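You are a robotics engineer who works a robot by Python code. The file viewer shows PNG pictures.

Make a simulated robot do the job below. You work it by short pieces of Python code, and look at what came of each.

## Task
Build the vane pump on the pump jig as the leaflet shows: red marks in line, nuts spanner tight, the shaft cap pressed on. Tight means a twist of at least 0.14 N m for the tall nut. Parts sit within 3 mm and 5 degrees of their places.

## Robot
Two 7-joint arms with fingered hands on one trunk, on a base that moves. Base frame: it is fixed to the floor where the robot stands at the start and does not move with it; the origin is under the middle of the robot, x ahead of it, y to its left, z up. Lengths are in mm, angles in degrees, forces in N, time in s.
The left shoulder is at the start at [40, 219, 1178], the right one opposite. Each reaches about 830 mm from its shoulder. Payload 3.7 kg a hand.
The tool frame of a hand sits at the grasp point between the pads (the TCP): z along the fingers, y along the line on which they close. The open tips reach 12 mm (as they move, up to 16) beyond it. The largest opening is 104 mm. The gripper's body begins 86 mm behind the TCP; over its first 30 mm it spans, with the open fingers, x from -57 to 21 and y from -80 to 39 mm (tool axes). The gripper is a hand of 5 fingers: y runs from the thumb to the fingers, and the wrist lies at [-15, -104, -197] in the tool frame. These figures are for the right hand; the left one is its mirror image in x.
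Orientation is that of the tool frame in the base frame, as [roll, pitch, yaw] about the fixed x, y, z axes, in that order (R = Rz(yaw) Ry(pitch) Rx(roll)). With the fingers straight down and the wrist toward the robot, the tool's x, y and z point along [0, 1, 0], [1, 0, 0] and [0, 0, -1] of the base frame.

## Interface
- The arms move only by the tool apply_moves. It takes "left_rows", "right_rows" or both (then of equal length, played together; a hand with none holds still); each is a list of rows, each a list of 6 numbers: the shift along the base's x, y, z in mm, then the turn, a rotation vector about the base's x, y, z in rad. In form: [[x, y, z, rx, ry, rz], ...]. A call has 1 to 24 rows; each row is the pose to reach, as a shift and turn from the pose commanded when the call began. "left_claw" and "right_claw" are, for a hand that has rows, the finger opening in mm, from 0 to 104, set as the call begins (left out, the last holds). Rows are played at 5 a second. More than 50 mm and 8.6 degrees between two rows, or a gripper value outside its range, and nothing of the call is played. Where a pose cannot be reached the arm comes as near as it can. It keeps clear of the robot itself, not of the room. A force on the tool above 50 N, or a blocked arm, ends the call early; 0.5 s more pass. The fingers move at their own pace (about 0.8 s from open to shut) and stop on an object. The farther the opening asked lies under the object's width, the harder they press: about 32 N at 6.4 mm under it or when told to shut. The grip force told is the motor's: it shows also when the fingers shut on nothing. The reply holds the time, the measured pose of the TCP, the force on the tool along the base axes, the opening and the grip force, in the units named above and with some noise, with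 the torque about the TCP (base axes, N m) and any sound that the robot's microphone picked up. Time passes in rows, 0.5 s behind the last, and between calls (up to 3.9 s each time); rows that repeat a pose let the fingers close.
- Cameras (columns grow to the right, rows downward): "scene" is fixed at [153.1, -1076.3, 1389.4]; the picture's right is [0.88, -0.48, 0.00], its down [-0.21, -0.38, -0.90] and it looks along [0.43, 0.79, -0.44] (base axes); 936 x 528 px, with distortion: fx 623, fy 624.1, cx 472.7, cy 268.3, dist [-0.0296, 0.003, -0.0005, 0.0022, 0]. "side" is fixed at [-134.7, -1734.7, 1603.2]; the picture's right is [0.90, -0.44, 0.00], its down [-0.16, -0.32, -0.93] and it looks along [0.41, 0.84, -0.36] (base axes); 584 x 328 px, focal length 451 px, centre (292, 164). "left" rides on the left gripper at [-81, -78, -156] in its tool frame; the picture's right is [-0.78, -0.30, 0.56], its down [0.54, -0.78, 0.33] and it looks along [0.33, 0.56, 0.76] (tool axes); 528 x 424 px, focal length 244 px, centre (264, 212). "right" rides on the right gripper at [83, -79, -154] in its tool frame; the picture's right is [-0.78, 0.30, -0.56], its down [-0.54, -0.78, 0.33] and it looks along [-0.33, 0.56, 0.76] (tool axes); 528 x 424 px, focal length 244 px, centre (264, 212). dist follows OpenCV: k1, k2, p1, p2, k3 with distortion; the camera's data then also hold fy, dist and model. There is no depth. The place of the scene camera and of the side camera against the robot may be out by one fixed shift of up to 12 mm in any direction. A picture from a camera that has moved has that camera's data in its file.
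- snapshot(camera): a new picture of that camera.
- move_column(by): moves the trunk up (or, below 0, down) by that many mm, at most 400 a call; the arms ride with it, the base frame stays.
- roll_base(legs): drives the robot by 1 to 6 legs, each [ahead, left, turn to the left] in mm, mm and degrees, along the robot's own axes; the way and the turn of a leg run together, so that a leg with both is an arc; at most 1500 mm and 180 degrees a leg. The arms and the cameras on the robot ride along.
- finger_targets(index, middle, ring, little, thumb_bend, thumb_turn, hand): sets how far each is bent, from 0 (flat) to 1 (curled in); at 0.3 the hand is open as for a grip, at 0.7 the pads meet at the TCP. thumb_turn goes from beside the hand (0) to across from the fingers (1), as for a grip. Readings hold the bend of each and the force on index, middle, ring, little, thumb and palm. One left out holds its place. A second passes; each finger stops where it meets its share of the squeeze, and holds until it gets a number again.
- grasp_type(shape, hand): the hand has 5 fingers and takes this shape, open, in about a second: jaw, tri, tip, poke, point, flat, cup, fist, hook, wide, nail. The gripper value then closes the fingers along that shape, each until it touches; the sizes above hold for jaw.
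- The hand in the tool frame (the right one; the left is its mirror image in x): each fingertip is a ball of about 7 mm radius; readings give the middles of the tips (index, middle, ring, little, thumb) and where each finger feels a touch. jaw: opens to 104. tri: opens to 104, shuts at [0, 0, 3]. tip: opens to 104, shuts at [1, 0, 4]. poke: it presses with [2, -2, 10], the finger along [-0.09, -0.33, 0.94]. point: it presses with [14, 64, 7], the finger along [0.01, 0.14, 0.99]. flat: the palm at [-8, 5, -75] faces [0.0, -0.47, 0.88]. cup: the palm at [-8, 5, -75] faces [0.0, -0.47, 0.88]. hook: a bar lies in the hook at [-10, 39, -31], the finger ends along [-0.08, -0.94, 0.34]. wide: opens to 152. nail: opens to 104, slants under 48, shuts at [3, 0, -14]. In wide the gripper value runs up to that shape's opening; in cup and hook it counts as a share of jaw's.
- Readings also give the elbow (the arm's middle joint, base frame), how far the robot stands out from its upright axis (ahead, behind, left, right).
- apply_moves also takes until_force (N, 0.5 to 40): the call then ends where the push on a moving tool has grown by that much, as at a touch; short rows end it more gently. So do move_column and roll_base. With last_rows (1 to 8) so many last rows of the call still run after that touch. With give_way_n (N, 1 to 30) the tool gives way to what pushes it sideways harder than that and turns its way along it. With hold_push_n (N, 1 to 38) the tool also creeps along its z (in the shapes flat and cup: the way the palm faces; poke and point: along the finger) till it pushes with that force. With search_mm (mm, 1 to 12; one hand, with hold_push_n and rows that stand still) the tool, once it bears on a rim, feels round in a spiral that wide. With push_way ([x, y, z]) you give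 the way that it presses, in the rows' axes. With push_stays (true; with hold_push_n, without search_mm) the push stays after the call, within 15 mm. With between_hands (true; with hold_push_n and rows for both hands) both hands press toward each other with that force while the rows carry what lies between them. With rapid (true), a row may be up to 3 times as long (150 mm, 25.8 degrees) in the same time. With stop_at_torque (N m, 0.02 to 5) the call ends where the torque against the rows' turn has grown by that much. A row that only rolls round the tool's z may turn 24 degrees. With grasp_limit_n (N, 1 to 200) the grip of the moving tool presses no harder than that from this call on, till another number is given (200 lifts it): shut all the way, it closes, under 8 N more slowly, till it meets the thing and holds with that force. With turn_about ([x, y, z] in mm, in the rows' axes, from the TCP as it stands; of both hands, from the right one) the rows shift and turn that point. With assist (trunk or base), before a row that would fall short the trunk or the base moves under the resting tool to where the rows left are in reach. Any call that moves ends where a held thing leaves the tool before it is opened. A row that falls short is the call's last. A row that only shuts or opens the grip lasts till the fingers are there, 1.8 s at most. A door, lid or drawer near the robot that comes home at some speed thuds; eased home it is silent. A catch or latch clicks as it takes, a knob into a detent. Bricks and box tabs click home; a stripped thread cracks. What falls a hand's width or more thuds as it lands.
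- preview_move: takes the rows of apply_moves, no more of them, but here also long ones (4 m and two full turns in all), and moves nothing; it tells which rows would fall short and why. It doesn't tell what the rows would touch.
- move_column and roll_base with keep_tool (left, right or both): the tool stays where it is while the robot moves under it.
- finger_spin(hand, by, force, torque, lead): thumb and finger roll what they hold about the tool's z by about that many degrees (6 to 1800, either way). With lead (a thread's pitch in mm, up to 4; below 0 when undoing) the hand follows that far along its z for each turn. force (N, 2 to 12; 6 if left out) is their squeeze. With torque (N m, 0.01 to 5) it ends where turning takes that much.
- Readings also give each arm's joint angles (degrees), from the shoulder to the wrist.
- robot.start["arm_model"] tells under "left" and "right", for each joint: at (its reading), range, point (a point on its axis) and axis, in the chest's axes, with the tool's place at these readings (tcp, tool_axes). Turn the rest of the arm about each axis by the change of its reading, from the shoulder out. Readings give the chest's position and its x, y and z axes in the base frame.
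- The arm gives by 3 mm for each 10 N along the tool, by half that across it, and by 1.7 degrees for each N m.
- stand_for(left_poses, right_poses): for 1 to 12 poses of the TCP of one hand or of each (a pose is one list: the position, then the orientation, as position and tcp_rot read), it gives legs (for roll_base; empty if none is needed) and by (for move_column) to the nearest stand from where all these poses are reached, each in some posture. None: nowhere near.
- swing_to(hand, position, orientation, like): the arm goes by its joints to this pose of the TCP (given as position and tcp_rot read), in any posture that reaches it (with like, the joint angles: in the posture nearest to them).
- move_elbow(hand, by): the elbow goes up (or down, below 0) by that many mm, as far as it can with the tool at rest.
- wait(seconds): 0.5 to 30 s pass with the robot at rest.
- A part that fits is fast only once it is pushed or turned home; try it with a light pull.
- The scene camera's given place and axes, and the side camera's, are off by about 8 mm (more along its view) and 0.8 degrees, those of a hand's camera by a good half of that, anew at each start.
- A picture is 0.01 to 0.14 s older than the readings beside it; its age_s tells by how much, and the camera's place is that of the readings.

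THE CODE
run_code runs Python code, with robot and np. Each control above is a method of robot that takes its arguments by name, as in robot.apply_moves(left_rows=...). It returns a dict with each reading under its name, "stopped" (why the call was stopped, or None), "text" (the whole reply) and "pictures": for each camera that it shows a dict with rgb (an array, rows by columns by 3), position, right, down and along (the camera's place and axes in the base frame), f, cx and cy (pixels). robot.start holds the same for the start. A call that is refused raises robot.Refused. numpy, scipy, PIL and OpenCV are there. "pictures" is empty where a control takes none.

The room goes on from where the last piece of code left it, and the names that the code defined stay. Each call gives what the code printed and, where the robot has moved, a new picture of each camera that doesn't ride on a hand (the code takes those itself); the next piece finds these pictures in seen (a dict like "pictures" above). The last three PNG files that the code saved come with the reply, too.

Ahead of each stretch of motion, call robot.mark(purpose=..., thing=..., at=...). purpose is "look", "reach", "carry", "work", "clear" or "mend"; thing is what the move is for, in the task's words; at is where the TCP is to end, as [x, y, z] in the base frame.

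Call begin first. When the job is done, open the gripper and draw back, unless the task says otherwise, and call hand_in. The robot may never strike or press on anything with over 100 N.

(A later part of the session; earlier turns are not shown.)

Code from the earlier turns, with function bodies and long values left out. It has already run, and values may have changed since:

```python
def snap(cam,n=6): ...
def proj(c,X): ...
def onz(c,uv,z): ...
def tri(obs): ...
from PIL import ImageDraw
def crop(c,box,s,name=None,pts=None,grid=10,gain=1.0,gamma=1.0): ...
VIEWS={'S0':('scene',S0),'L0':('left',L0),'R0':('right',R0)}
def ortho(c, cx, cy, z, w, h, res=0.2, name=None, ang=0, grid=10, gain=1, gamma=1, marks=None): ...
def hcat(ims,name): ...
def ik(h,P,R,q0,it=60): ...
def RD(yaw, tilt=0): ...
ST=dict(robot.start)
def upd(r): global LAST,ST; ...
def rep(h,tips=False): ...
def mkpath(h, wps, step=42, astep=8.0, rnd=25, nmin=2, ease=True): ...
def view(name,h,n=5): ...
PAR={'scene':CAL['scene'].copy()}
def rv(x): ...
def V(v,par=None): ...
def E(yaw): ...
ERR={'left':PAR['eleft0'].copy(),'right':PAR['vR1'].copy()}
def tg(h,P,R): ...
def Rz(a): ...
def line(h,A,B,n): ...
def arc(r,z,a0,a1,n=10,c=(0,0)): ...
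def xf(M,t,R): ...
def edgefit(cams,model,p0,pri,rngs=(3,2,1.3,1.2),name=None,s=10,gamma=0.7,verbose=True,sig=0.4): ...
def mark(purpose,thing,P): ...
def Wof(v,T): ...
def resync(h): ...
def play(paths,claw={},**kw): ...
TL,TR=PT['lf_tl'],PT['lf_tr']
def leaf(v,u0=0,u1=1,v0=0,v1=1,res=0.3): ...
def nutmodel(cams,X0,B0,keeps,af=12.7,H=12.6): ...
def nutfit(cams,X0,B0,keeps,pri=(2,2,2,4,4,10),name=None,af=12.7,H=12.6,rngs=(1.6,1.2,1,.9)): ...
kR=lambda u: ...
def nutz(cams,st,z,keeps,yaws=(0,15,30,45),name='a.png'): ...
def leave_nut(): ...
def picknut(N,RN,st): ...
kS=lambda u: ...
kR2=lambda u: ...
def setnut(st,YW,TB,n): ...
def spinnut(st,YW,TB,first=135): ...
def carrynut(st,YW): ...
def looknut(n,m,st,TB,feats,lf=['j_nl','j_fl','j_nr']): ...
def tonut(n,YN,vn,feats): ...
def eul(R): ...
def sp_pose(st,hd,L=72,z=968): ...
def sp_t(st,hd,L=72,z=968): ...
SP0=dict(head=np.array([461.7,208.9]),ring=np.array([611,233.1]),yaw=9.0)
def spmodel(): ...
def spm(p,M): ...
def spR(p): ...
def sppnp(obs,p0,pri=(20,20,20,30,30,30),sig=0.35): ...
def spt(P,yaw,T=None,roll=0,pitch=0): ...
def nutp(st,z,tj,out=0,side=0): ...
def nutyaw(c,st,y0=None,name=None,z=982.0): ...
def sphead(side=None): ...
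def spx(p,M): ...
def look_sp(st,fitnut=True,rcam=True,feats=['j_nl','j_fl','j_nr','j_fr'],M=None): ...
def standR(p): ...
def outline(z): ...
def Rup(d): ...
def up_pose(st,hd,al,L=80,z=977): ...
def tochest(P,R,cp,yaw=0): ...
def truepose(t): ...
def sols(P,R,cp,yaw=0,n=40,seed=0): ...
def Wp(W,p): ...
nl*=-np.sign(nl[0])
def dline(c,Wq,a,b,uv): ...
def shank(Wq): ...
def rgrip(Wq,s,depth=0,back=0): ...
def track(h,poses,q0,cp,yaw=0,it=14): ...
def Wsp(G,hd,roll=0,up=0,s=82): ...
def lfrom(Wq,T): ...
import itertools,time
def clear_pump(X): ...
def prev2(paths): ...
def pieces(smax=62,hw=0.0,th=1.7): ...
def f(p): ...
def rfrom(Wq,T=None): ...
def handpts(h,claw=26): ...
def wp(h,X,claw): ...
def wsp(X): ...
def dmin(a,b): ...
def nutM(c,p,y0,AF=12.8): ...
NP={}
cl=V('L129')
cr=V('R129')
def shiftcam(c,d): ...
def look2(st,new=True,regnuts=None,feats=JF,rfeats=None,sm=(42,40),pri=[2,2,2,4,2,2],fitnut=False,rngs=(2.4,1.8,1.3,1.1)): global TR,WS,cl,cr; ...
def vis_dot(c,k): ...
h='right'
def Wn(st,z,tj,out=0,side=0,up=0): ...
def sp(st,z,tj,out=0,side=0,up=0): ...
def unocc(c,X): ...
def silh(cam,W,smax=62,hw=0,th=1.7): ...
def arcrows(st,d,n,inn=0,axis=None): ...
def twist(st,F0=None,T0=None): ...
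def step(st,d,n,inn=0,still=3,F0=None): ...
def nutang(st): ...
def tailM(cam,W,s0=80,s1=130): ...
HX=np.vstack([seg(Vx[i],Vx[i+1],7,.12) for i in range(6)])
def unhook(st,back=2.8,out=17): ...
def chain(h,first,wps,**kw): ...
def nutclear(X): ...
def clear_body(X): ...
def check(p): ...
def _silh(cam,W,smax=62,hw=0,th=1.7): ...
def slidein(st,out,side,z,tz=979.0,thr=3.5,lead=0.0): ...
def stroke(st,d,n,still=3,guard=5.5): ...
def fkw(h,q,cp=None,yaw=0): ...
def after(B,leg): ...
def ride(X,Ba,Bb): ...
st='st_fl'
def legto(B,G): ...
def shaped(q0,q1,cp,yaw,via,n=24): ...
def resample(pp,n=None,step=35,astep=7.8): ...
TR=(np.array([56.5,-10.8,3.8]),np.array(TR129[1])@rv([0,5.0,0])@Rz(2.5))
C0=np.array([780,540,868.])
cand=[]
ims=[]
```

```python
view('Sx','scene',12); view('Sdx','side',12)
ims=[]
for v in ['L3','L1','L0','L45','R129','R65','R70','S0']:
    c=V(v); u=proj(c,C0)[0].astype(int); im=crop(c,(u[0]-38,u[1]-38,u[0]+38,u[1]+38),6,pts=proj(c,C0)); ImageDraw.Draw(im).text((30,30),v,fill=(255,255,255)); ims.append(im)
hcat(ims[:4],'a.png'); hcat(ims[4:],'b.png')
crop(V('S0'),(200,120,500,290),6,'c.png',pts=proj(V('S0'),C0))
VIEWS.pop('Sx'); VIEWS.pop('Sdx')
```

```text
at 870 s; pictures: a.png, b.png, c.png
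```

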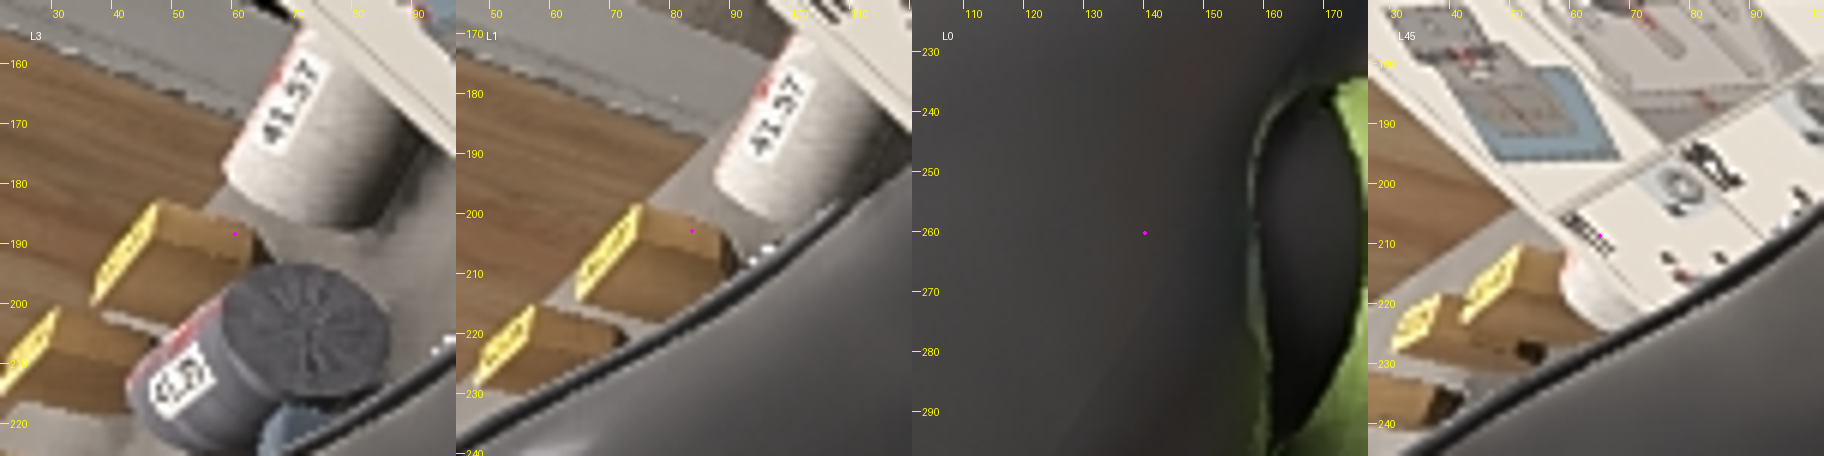

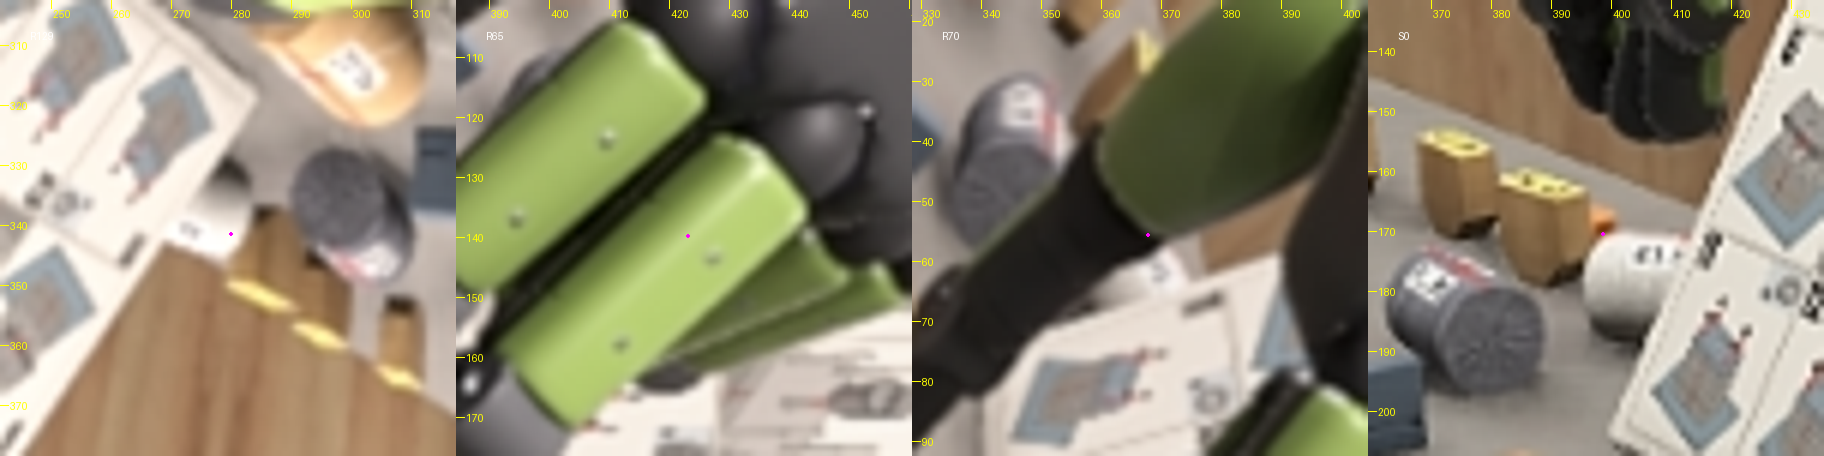

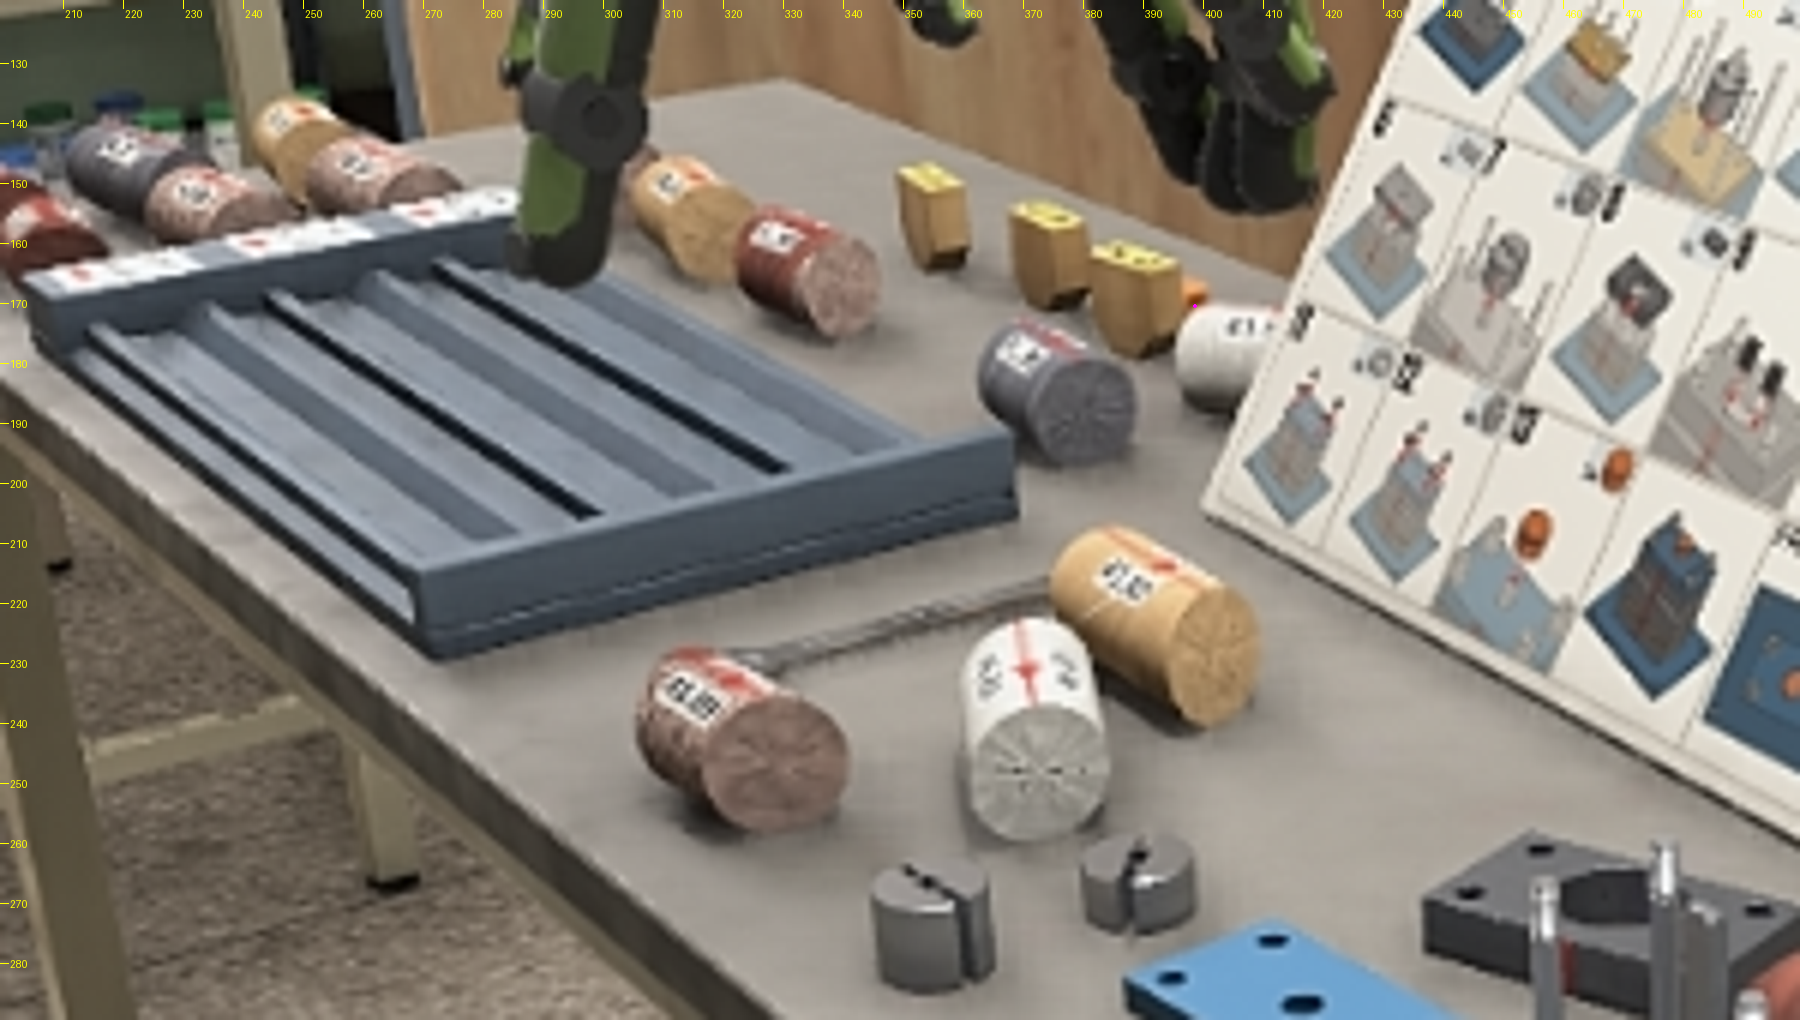

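```python
c=V('S0')
for nm,uv,z in [('cap top',(397.5,167.3),874),('cap top',(397.5,167.3),880),('blk1 bottom',(389.5,178.5),860),('blk2 bottom',(375.5,170.8),860),('blk3 bottom',(355,164.5),860),('grey core front',(380,196.5),860),('white core bottom',(402,188),860),('tray nr corner',(272,229),860),('tray fr corner',(368.5,205.5),860),('table far corner',(329.5,132.5),860),('table far edge',(412,165),860),('orange core',(400,240),860),('pink core',(328,258),860),('white core2',(372,259),860)]:
    print(nm,np.round(onz(c,uv,z)))
for nm,a,b in [('blk1',(389.5,178.5),(389.5,163)),('tray',(368.5,205.5),(367.7,191.5))]:
    X=onz(c,a,860); print(nm,[(hh,np.round(proj(c,X+[0,0,hh])[0],1)) for hh in(20,30,40,50,60)],b)
print(SP0)
sd=snap('side',12); crop(sd,(215,125,315,185),14,'a.png')
```

```text
cap top [782. 552. 874.]
cap top [774. 533. 880.]
blk1 bottom [738. 506. 860.]
blk2 bottom [730. 597. 860.]
blk3 bottom [700. 691. 860.]
grey core front [660. 375. 860.]
white core bottom [736. 410. 860.]
tray nr corner [367. 287. 860.]
tray fr corner [611. 325. 860.]
table far corner [ 754. 1137.  860.]
table far edge [846. 598. 860.]
orange core [596.  83. 860.]
pink core [433.  69. 860.]
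white core2 [509.  20. 860.]
blk1 [(20, array([389. , 171.5])), (30, array([388.8, 168. ])), (40, array([388.5, 164.5])), (50, array([388.3, 161. ])), (60, array([388.1, 157.4]))] (389.5, 163)
tray [(20, array([367.8, 197.8])), (30, array([367.5, 193.9])), (40, array([367.2, 190. ])), (50, array([366.8, 186.1])), (60, array([366.5, 182.1]))] (367.7, 191.5)
{'head': array([461.7, 208.9]), 'ring': array([611. , 233.1]), 'yaw': 9.0}
at 870 s; pictures: a.png
```

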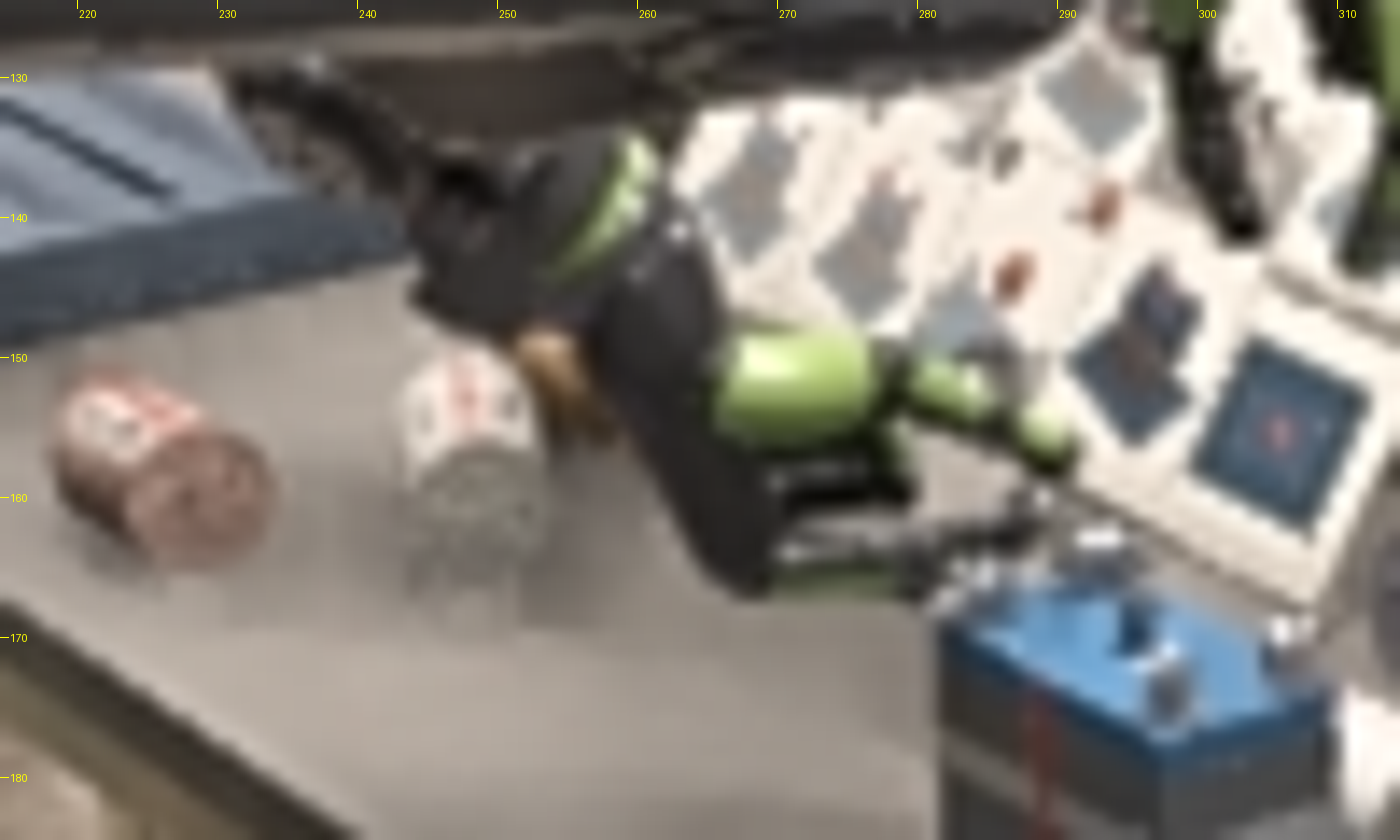

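```python
TR=(np.array([56.3,-10.6,5.2]),TR[1]@Rz(-1.0))
def Wput(dz=0,tau=25,dy=-10):
    hd=9.2; S=Rz(hd)@rv([0,0.84,0])@rv([90-tau,0,0]); R=S@Rz(15)
    o=np.array([*SP0['head'],859.0+14.2*np.cos(np.radians(tau))+2.5*np.sin(np.radians(tau))+dz])+E(hd)[1]*dy
    return (o-R@np.array([1.5,0,-2.5]),R)
Xp=rfrom(Wput()); print(Xp[0],Xp[1],Xp[0]+Xp[1]@[-15,-104,-197], Wput()[1][:,2])
n_,t_=E(9.2); CAP=np.array([785,555,868.])
qR=np.array(ST['right_joint angles']); qL=np.array(ST['left_joint angles'])
for bt,hd in itertools.product([120,200,280],[-25,-15,-5,9]):
    B=n_*125+t_*bt; cp=np.array([*B[:2],1232.])+Rz(hd)@[5,0,0]
    q,e,m=ik('right',*tochest(*Xp,cp,hd),[75,10,-100,80,90,-70,-60],it=25); s='%s %d R %s e%.0f m%.0f'%(np.round(B[:2]),hd,np.round(q).astype(int),e,m)
    for yaw in(-60,-20,20):
        q,e,m=ik('left',*tochest(CAP,RD(yaw),cp,hd),[70,40,-95,60,90,-50,0],it=25); s+=' | L%d q4 %.0f q6 %.0f e%.0f m%.0f'%(yaw,q[3],q[5],e,m)
    print(s)
```

```text
[518.28 209.46 874.76] [[-1.   -0.03 -0.  ]
 [-0.02  0.95 -0.31]
 [ 0.01 -0.31 -0.95]] [ 536.53  171.22 1093.98] [ 0.15 -0.89  0.42]
[104. 138.] -25 R [ 68 -23 -91  54  82 -70 -40] e10 m0 | L-60 q4 19 q6 -74 e24 m17 | L-20 q4 54 q6 -33 e0 m39 | L20 q4 71 q6 -36 e0 m56
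[104. 138.] -15 R [ 70 -11 -91  67  81 -68 -30] e0 m12 | L-60 q4 23 q6 -71 e38 m21 | L-20 q4 45 q6 -41 e0 m43 | L20 q4 63 q6 -40 e0 m58
[104. 138.] -5 R [ 72   2 -92  78  80 -66 -21] e0 m25 | L-60 q4 19 q6 -71 e64 m17 | L-20 q4 24 q6 -47 e0 m22 | L20 q4 50 q6 -41 e0 m48
[104. 138.] 9 R [ 72  20 -93  93  77 -63 -10] e0 m43 | L-60 q4 2 q6 -72 e110 m0 | L-20 q4 19 q6 -46 e55 m17 | L20 q4 17 q6 -38 e11 m15
[ 91. 217.] -25 R [ 70 -12 -91  62  85 -70 -44] e0 m11 | L-60 q4 27 q6 -67 e0 m25 | L-20 q4 65 q6 -29 e0 m61 | L20 q4 76 q6 -45 e0 m57
[ 91. 217.] -15 R [ 72   1 -91  74  84 -68 -35] e0 m24 | L-60 q4 21 q6 -68 e17 m19 | L-20 q4 55 q6 -36 e0 m53 | L20 q4 67 q6 -47 e0 m57
[ 91. 217.] -5 R [ 72  15 -91  85  82 -66 -27] e0 m38 | L-60 q4 6 q6 -69 e39 m4 | L-20 q4 39 q6 -42 e0 m37 | L20 q4 54 q6 -47 e0 m52
[ 91. 217.] 9 R [ 72  33 -92 100  79 -63 -17] e0 m44 | L-60 q4 2 q6 -69 e95 m0 | L-20 q4 19 q6 -44 e40 m17 | L20 q4 8 q6 -39 e1 m6
[ 79. 296.] -25 R [ 72  -2 -90  65  88 -71 -51] e0 m21 | L-60 q4 41 q6 -59 e0 m39 | L-20 q4 70 q6 -31 e0 m62 | L20 q4 77 q6 -53 e0 m57
[ 79. 296.] -15 R [ 72  12 -90  77  87 -69 -43] e0 m35 | L-60 q4 9 q6 -67 e0 m7 | L-20 q4 59 q6 -36 e0 m57 | L20 q4 67 q6 -53 e0 m56
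[ 79. 296.] -5 R [ 72  26 -90  89  86 -66 -35] e0 m49 | L-60 q4 2 q6 -67 e34 m0 | L-20 q4 43 q6 -40 e0 m41 | L20 q4 52 q6 -51 e0 m50
[ 79. 296.] 9 R [ 71  46 -91 102  83 -62 -27] e0 m42 | L-60 q4 24 q6 -56 e81 m22 | L-20 q4 19 q6 -41 e38 m17 | L20 q4 5 q6 -41 e9 m3
at 870 s; pictures: none, as the robot has not moved
```

```python
B0=np.array(ST['robot x, y, heading']); G=np.array([*(n_*130+t_*305)[:2],-19.]); leg=legto(B0,G); B1=after(B0,leg); print(leg,B1)
print([np.round(after(B0,np.array(leg)*t)[:2]@n_[:2]) for t in(0,.25,.5,.75,1)])
Xh=ride(tg(h,*rfrom(Wput(110))),B1,B0); Lh=ride(tg('left',[610,510,1070],RD(-42)),B1,B0); print(Xh[0],Lh[0])
u=unhook('st_fl',3.2,16)[1:]; a_=(u[-1][1]@TR[1])[:,0]
pr=chain(h,u,[(u[-1][0]+a_*25+[0,0,4],line(h,u[-1],Xh,8)[0][1]),Xh],step=16,astep=6.0,rnd=8)
pl=mkpath('left',[tg('left',[650,-120,1070],RD(-45)),tg('left',[600,60,1075],RD(-33)),Lh],step=34,astep=6)
n=max(len(pl),len(pr)); print(len(pl),len(pr)); pl+=[pl[-1]]*(n-len(pl)); pr+=[pr[-1]]*(n-len(pr))
for a,b in zip(pl,pr):
    Lp=wp('left',a,26); Rp=wp('right',b,0); Sp=wsp(b)
    print(np.round(a[0]),np.round(b[0]),'L-R %.0f L-sp %.0f R-pump %.0f L-leaf %.0f'%(dmin(Lp,Rp),dmin(Lp,Sp),min(clear_pump(x[:3])-x[3] for x in Rp),((Lp[:,:3]-TL)@nl-Lp[:,3]).min()),nutclear(b)[:2])
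prev2({'left':pl,'right':pr})
for t in(.25,.5,.75,1):
    Bt=after(B0,np.array(leg)*t); a=ride(Lh,B0,Bt); b=ride(Xh,B0,Bt); print(np.round(a[0]),np.round(b[0]),'leaf L %.0f R %.0f'%(((wp('left',a,26)[:,:3]-TL)@nl).min(),((wsp(b)[:,:3]-TL)@nl).min()),'minz',np.round(wp('right',b,0)[:,2].min()))
```

```text
[-81, 516, -19.1] [ 79.9  321.98 -19.  ]
[np.float64(42.0), np.float64(48.0), np.float64(65.0), np.float64(92.0), np.float64(130.0)]
[ 530.9  -155.62  978.16] [ 517.23  157.67 1065.71]
16 20
[ 654. -253. 1043.] [ 579. -255.  969.] L-R 70 L-sp 73 R-pump 30 L-leaf 141 [14.3  0. ]
[ 654. -222. 1048.] [ 579. -253.  969.] L-R 84 L-sp 74 R-pump 32 L-leaf 140 [14.7  0. ]
[ 654. -190. 1054.] [ 579. -249.  969.] L-R 94 L-sp 71 R-pump 36 L-leaf 139 [16.1  0. ]
[ 654. -159. 1059.] [ 579. -243.  969.] L-R 101 L-sp 74 R-pump 42 L-leaf 138 [18.4  0. ]
[ 653. -127. 1064.] [ 579. -239.  969.] L-R 110 L-sp 85 R-pump 46 L-leaf 137 [20.8  3. ]
[ 648.  -96. 1066.] [ 579. -231.  970.] L-R 105 L-sp 89 R-pump 54 L-leaf 140 [24.7 10.5]
[ 640.  -65. 1067.] [ 578. -217.  973.] L-R 89 L-sp 87 R-pump 69 L-leaf 144 [35.1 24.2]
[ 631.  -34. 1068.] [ 575. -210.  973.] L-R 85 L-sp 97 R-pump 76 L-leaf 149 [41.5 33. ]
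[ 622.   -3. 1069.] [ 571. -205.  974.] L-R 89 L-sp 115 R-pump 82 L-leaf 153 [47.4 41. ]
[ 614.   28. 1070.] [ 567. -200.  974.] L-R 101 L-sp 137 R-pump 87 L-leaf 158 [52.4 50.2]
[ 604.   58. 1070.] [ 563. -195.  975.] L-R 118 L-sp 161 R-pump 92 L-leaf 164 [57.9 60. ]
[ 586.   83. 1070.] [ 559. -190.  975.] L-R 136 L-sp 184 R-pump 96 L-leaf 176 [65.  70.4]
[ 564.  107. 1068.] [ 555. -186.  976.] L-R 159 L-sp 208 R-pump 101 L-leaf 192 [73.1 81. ]
[ 542.  131. 1067.] [ 551. -181.  976.] L-R 185 L-sp 232 R-pump 106 L-leaf 208 [82.2 91.8]
[ 525.  149. 1066.] [ 547. -176.  976.] L-R 197 L-sp 253 R-pump 112 L-leaf 220 [ 91.9 102.6]
[ 517.  158. 1066.] [ 543. -171.  977.] L-R 202 L-sp 262 R-pump 117 L-leaf 226 [102.  113.5]
[ 517.  158. 1066.] [ 539. -166.  977.] L-R 199 L-sp 262 R-pump 121 L-leaf 226 [112.4 124.3]
[ 517.  158. 1066.] [ 535. -161.  978.] L-R 198 L-sp 263 R-pump 124 L-leaf 226 [122.8 135.1]
[ 517.  158. 1066.] [ 532. -157.  978.] L-R 198 L-sp 263 R-pump 127 L-leaf 226 [131.2 143.5]
[ 517.  158. 1066.] [ 531. -156.  978.] L-R 198 L-sp 263 R-pump 128 L-leaf 226 [134.8 147.2]
every row is in reach
left fingertips at the last pose, as now bent (base frame): [[527.0, 140.0, 1067.0], [534.0, 156.0, 1068.0], [516.0, 181.0, 1127.0], [520.0, 192.0, 1133.0], [496.0, 163.0, 1068.0]]
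right fingertips at the last pose, as now bent (base frame): [[518.0, -159.0, 980.0], [534.0, -151.0, 979.0], [545.0, -133.0, 1048.0], [557.0, -129.0, 1053.0], [531.0, -167.0, 986.0]]
[ 530.  249. 1066.] [518. -64. 978.] leaf L 214 R 153 minz 972.0
[ 551.  340. 1066.] [512.  28. 978.] leaf L 188 R 147 minz 972.0
[ 579.  428. 1066.] [515. 121. 978.] leaf L 155 R 135 minz 972.0
[ 614.  513. 1066.] [524. 213. 978.] leaf L 116 R 117 minz 972.0
at 870 s; pictures: scene, side
```

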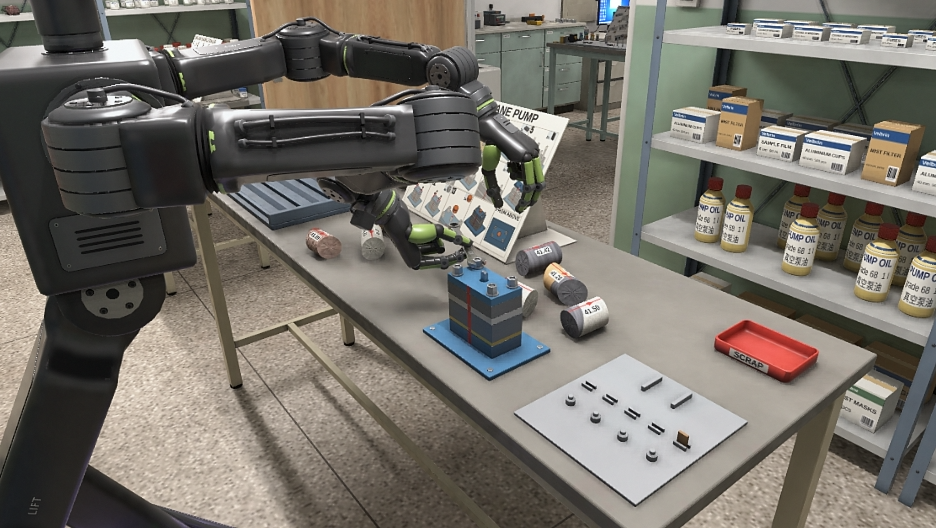

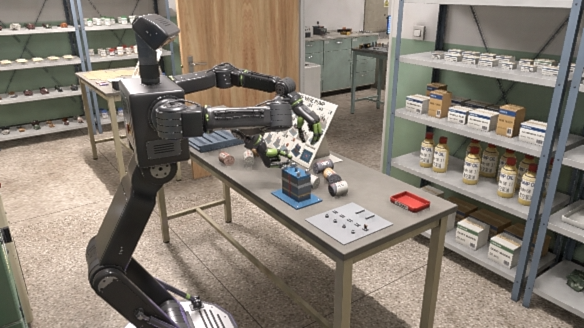

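```python
mark('carry','spanner',ride(Xh,B0,B1))
play({'left':pl,'right':pr}); rep('right',True); rep('left'); print(ST['right_touch'])
view('L155','left',8); view('R155','right',8)
hcat([crop(VIEWS[v][1],(0,0,528,424),1.8,grid=50) for v in('L155','R155')],'a.png')
```

```text
right t 874.9 P [ 527.5 -158.5  985.1] yaw 110.2 z [ 0.09 -0.33 -0.94] F [-0.2, 0.5, 0.2] T [-0.05, -0.02, 0.03] w 0.1 ff [6.2, 5.8, 0.0, 0.1, 11.6, 0.1] q [77.6, 8.8, -77.5, 79.1, 88.4, -85.5, -41.0] stop None
  tips [[7.7, 3.8, 4.1], [-10.2, 5.9, 4.4], [-24.8, -3.9, -66.7], [-36.2, -6.2, -71.4], [-1.2, -8.4, 2.2]] bend [0.7, 0.7, 1.0, 1.0, 0.69, 1.0]
left t 874.9 P [ 512.2  155.3 1072.9] yaw -23.1 z [-0. -0. -1.] F [0.4, 0.1, 0.1] T [-0.01, 0.04, -0.01] w 24.5 ff [0.0, 0.0, 0.0, 0.0, 0.1, 0.0] q [101.5, 86.1, -94.8, 115.8, 88.8, -59.0, 7.7] stop None
[[8.1, 0.5, 2.9], [-10.0, 1.0, 2.9], None, None, [-0.8, -3.6, 2.8]]
at 875 s; pictures: scene, side, a.png
```

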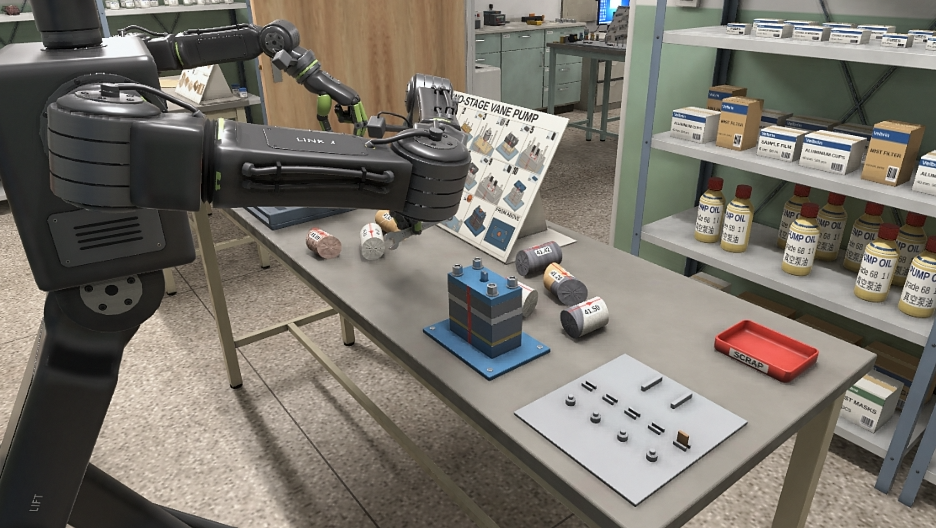

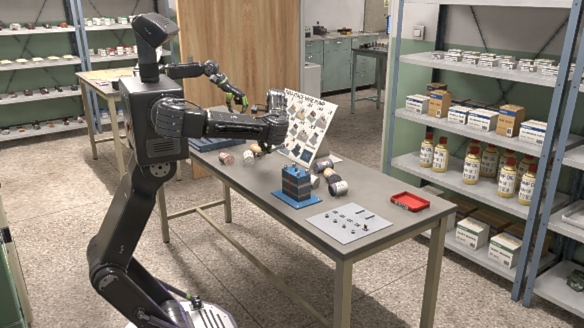

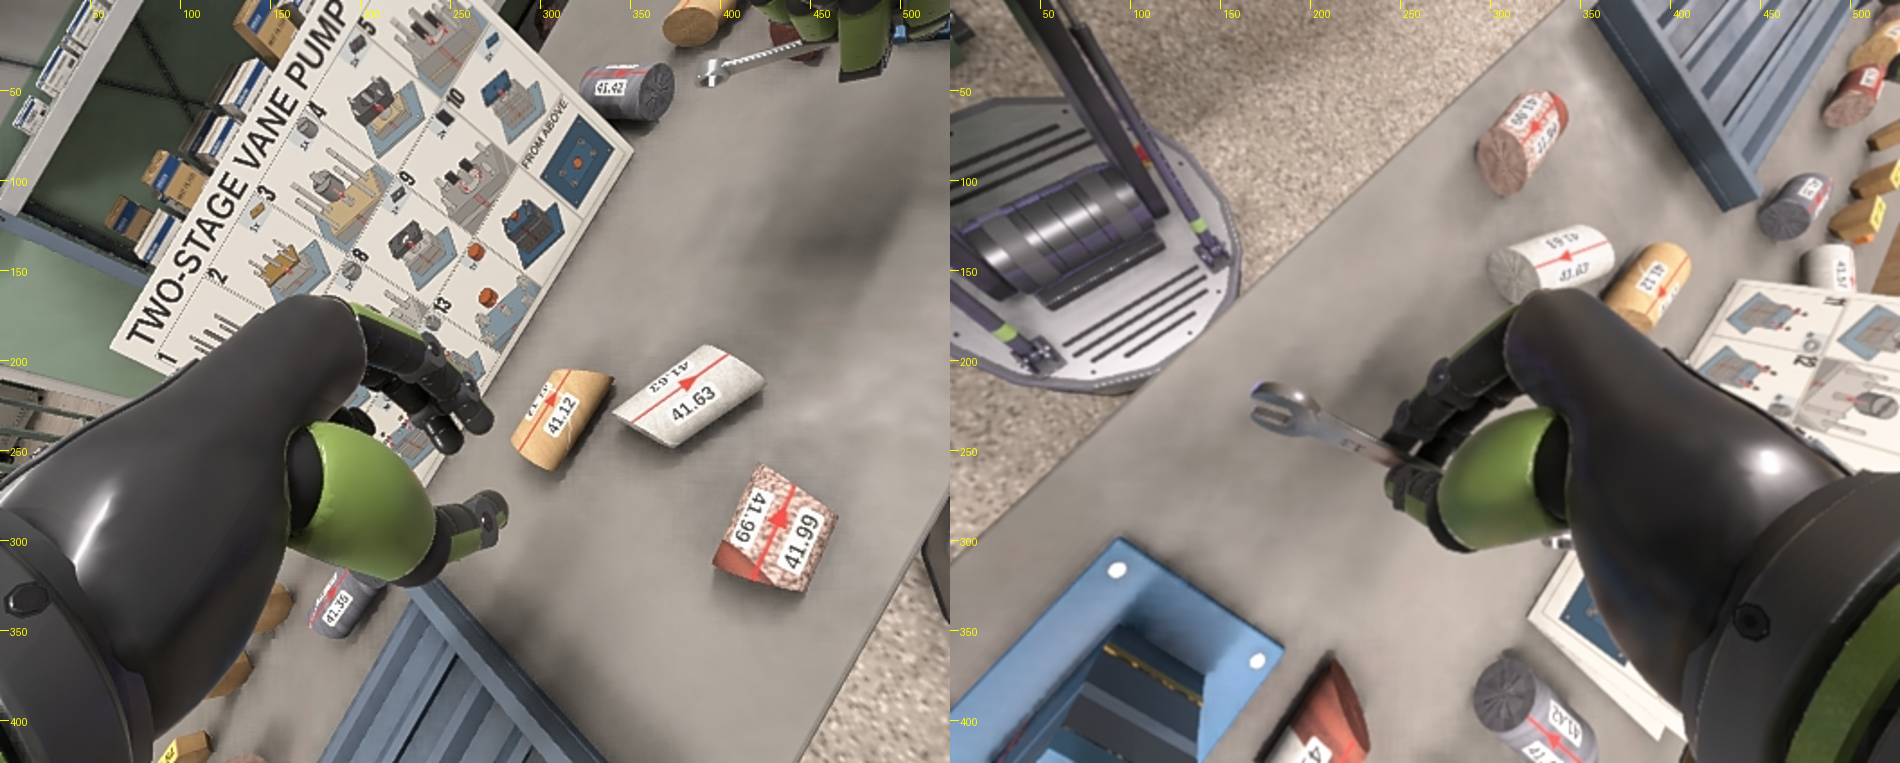

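```python
upd(robot.roll_base(legs=[leg])); print(LAST.get('stopped'),ST['robot x, y, heading'],ST['chest position'])
ERR['right']=np.array([-1.7,-1,-2,0.4,-0.5,0.]); ERR['left']=np.array([-2,-1.2,2.8,-0.3,0.2,0.])
resync('left'); resync('right'); rep('right',True); rep('left')
CP=np.array(ST['chest position']); HD=ST['robot x, y, heading'][2]
view('L156','left',8); view('R156','right',8); PAR['vL156']=ERR['left'].copy(); PAR['vR156']=ERR['right'].copy()
cl=V('L156'); cr=V('R156'); Wq=Wof('R156',TR)
Wh_=(np.array([*SP0['head'],864]),Rz(24.2))
hcat([crop(c,(0,0,528,424),1.8,grid=50,pts=proj(c,np.vstack([xf(_silh(c,Wq,130),*Wq)[:,:3],xf(outline(0),*Wh_)[:,:3],CAP]))) for c in(cl,cr)],'a.png')
```

```text
None [78.7, 319.9, -18.5] [84.7, 318.4, 1234.0]
right t 878.5 P [518.9 209.3 985.4] yaw 91.2 z [-0.02 -0.33 -0.94] F [-0.5, 0.2, -0.6] T [0.0, -0.01, -0.02] w 0.2 ff [6.6, 6.3, 0.1, 0.0, 12.5, 0.0] q [77.6, 8.9, -77.4, 79.1, 88.5, -85.6, -41.1] stop None
  tips [[8.9, 2.7, 4.1], [-10.2, 5.9, 4.4], [-24.8, -3.9, -66.7], [-36.2, -6.2, -71.4], [-1.2, -8.4, 2.2]] bend [0.7, 0.7, 1.0, 1.0, 0.68, 1.0]
left t 878.5 P [ 607.8  510.2 1072.9] yaw -42.2 z [-0.  0. -1.] F [0.0, 0.4, -0.1] T [0.03, -0.02, -0.01] w 24.5 ff [0.1, 0.0, 0.0, 0.0, 0.0, 0.0] q [101.5, 85.9, -94.8, 115.8, 88.7, -59.1, 7.9] stop None
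at 879 s; pictures: scene, side, a.png
```

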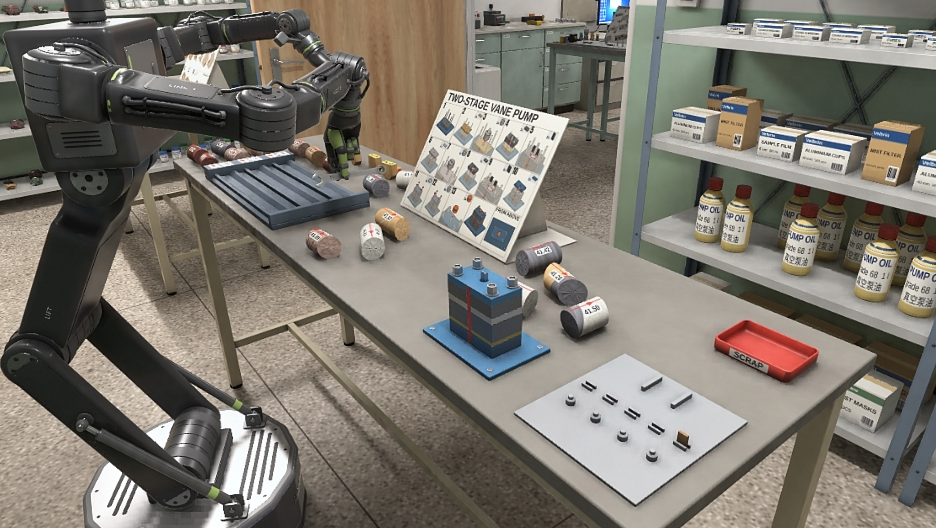

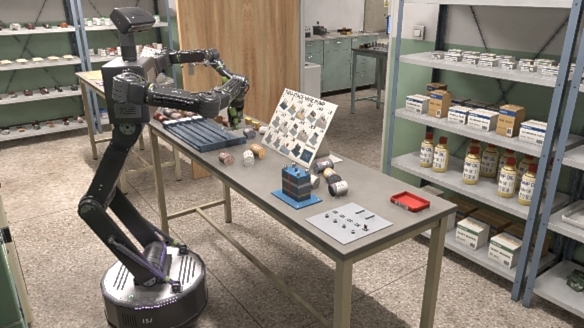

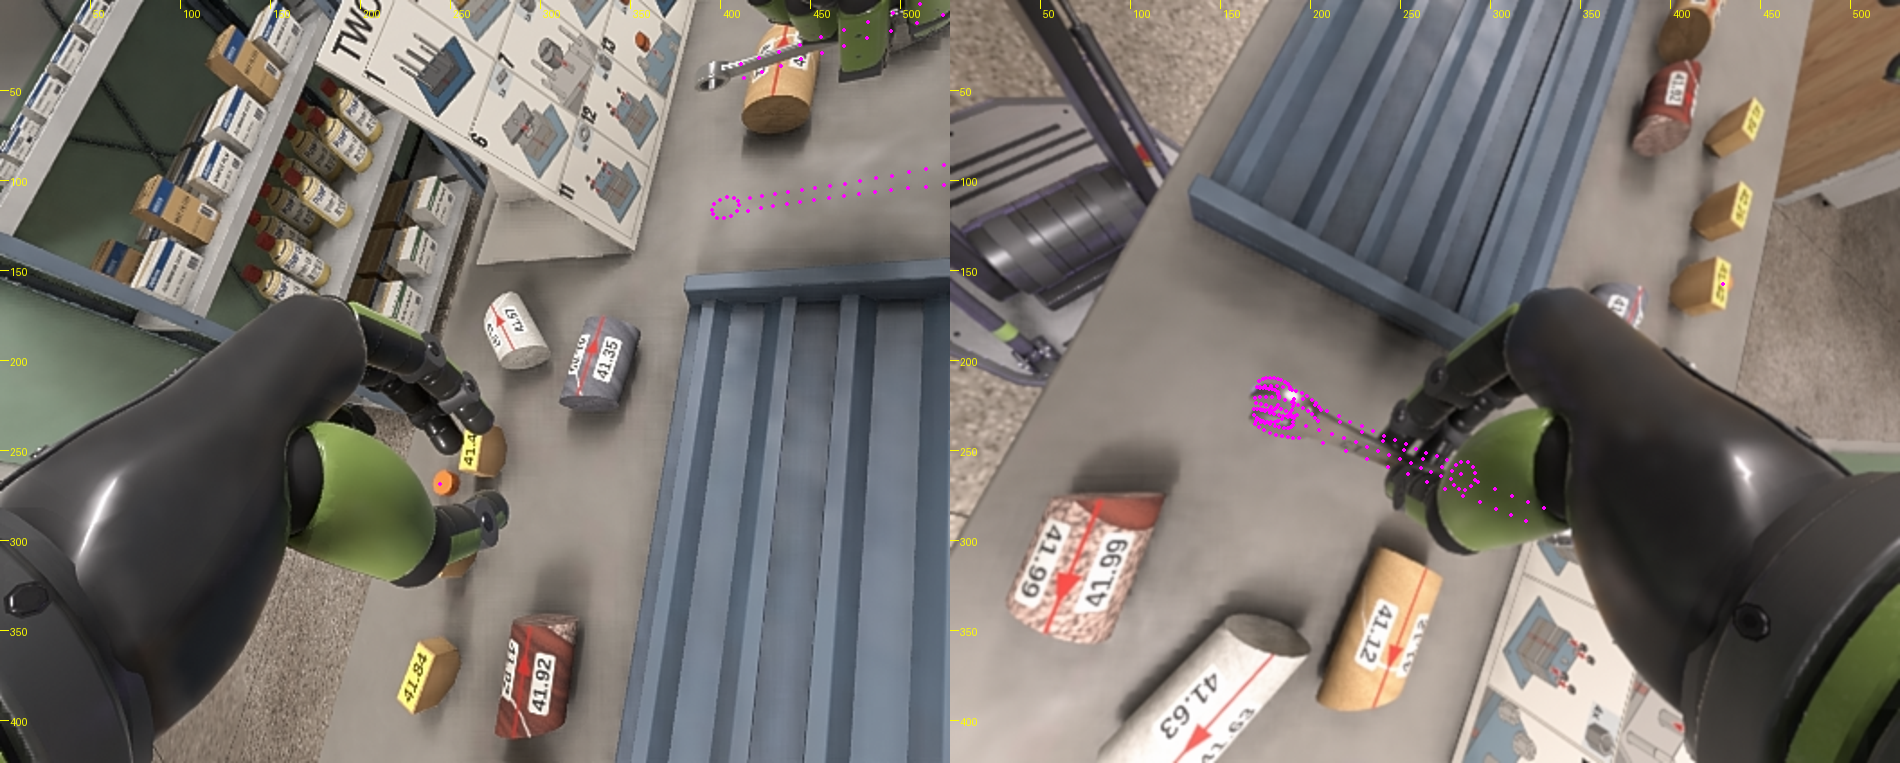

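```python
crop(cl,(215,220,305,330),9,'a.png',gamma=0.8)
hcat([crop(cr,(385,45,465,185),6,gamma=0.8),crop(V('R155'),(470,50,528,170),7,gamma=0.8)],'b.png')
ortho(cl,760,560,860,300,220,0.3,'c.png',grid=20,gamma=0.8) and None
```

```text
at 879 s; pictures: a.png, b.png, c.png
```

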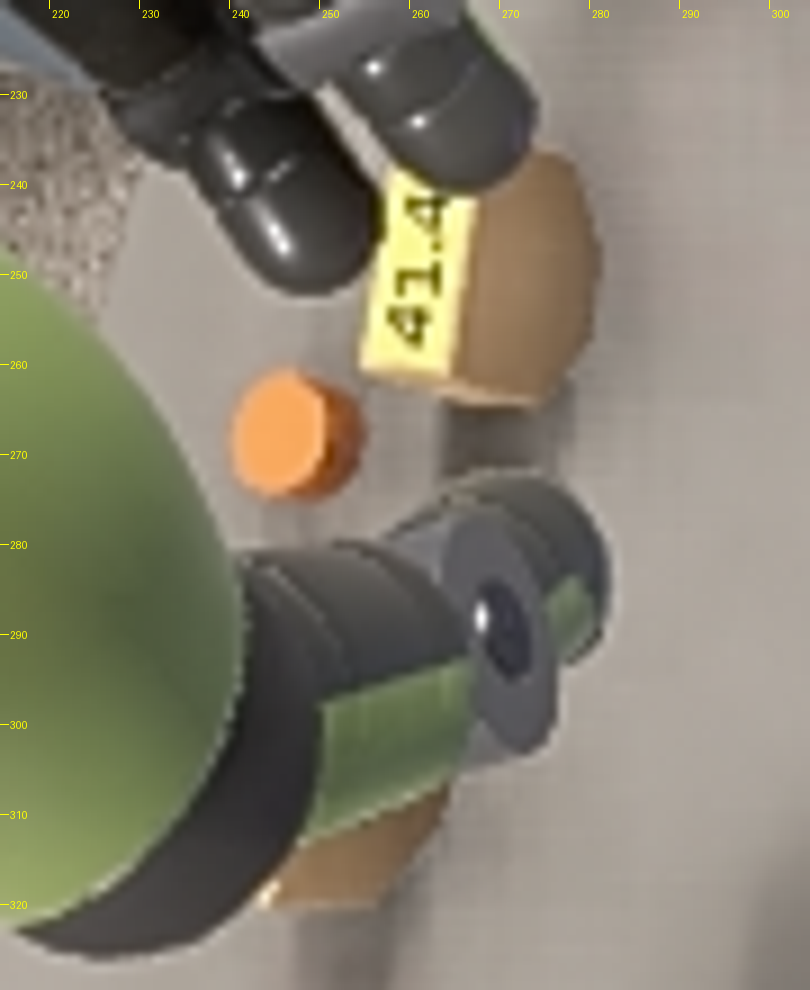

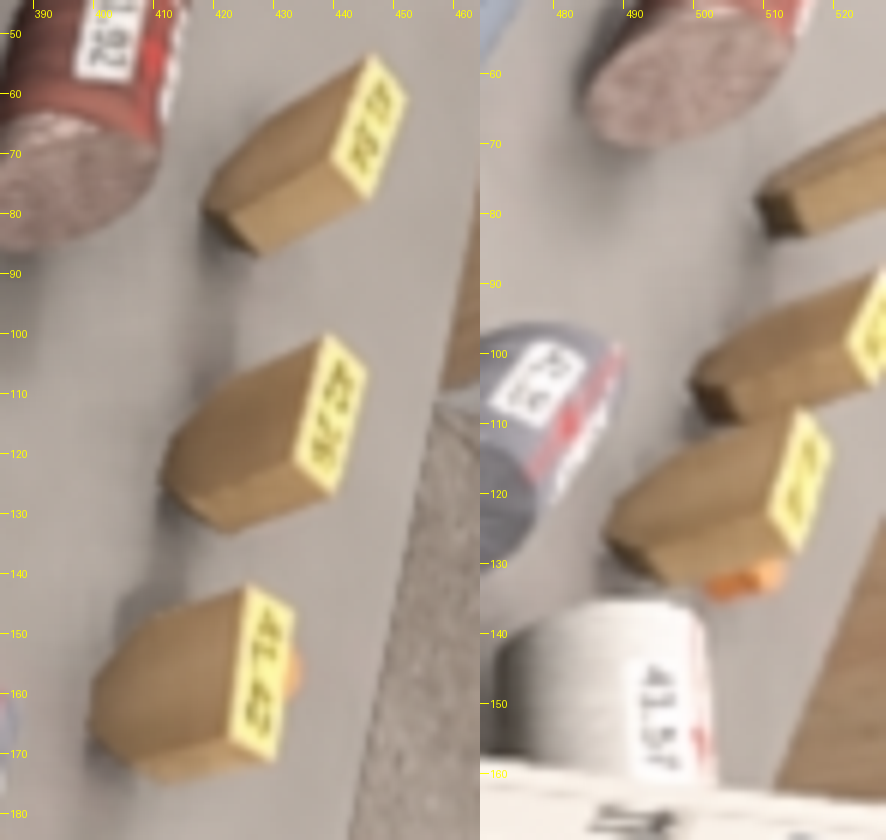

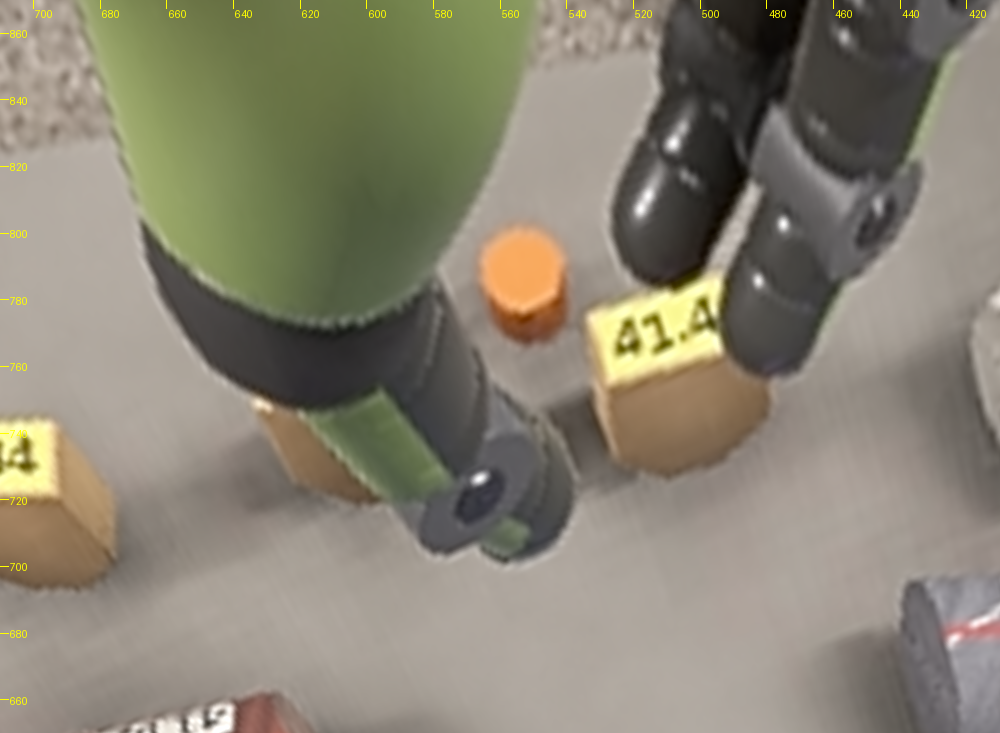

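```python
print(tri([(cl,np.array([254.5,260.5])),(cr,np.array([433.5,146.]))])); print(tri([(cl,np.array([264,261.5])),(cr,np.array([425.5,141.5]))]))
zt=tri([(cl,np.array([254.5,260.5])),(cr,np.array([433.5,146.]))])[0][2]
BL1=np.array([onz(cr,uv,zt) for uv in[(425.5,141.5),(433.5,146),(430,171.5),(422.5,167.5)]]); BL2=np.array([onz(cr,uv,zt) for uv in[(439,100),(445.5,106),(440,127),(433.5,121.5)]])
print(BL1,BL2)
def capM(p,c):
    d=np.array(c['position'])[:2]-p[:2]; a=np.degrees(np.arctan2(d[1],d[0]))
    return np.vstack([arc(p[3],p[2]+p[4],0,345,24,p[:2]),arc(p[3],p[2],a-75,a+75,11,p[:2])])
pc=edgefit([cl],lambda p,i:capM(p,cl),[779,551,859.5,11.5,13],[3,3,.3,2,4],name='a.png',s=20,gamma=1)
print(proj(V('S0'),[pc[0],pc[1],pc[2]+pc[4]]),proj(cr,[pc[0],pc[1],pc[2]+pc[4]]))
ims=[leaf('L155',.38,.82,.66,1,0.15)]; hcat(ims,'b.png')
```

```text
(array([739.32, 529.35, 908.09]), [array([-0.2, -0.2]), array([-0.3, -0.1])])
(array([721.27, 524.53, 907.09]), [array([0.1, 0. ]), array([0.1, 0. ])])
[[720.05 523.17 908.09]
 [740.02 529.61 908.09]
 [752.   484.21 908.09]
 [733.6  478.75 908.09]] [[715.31 615.08 908.09]
 [734.27 618.1  908.09]
 [739.1  571.97 908.09]
 [720.94 568.89 908.09]]
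edgefit [778.68 551.37 859.5   11.73  13.31] 
   sd [0.48 0.21 0.3  0.17 0.62] rms px 0.12
[[396.62 167.94]] [[429.11 155.78]]
at 879 s; pictures: a.png, b.png
```

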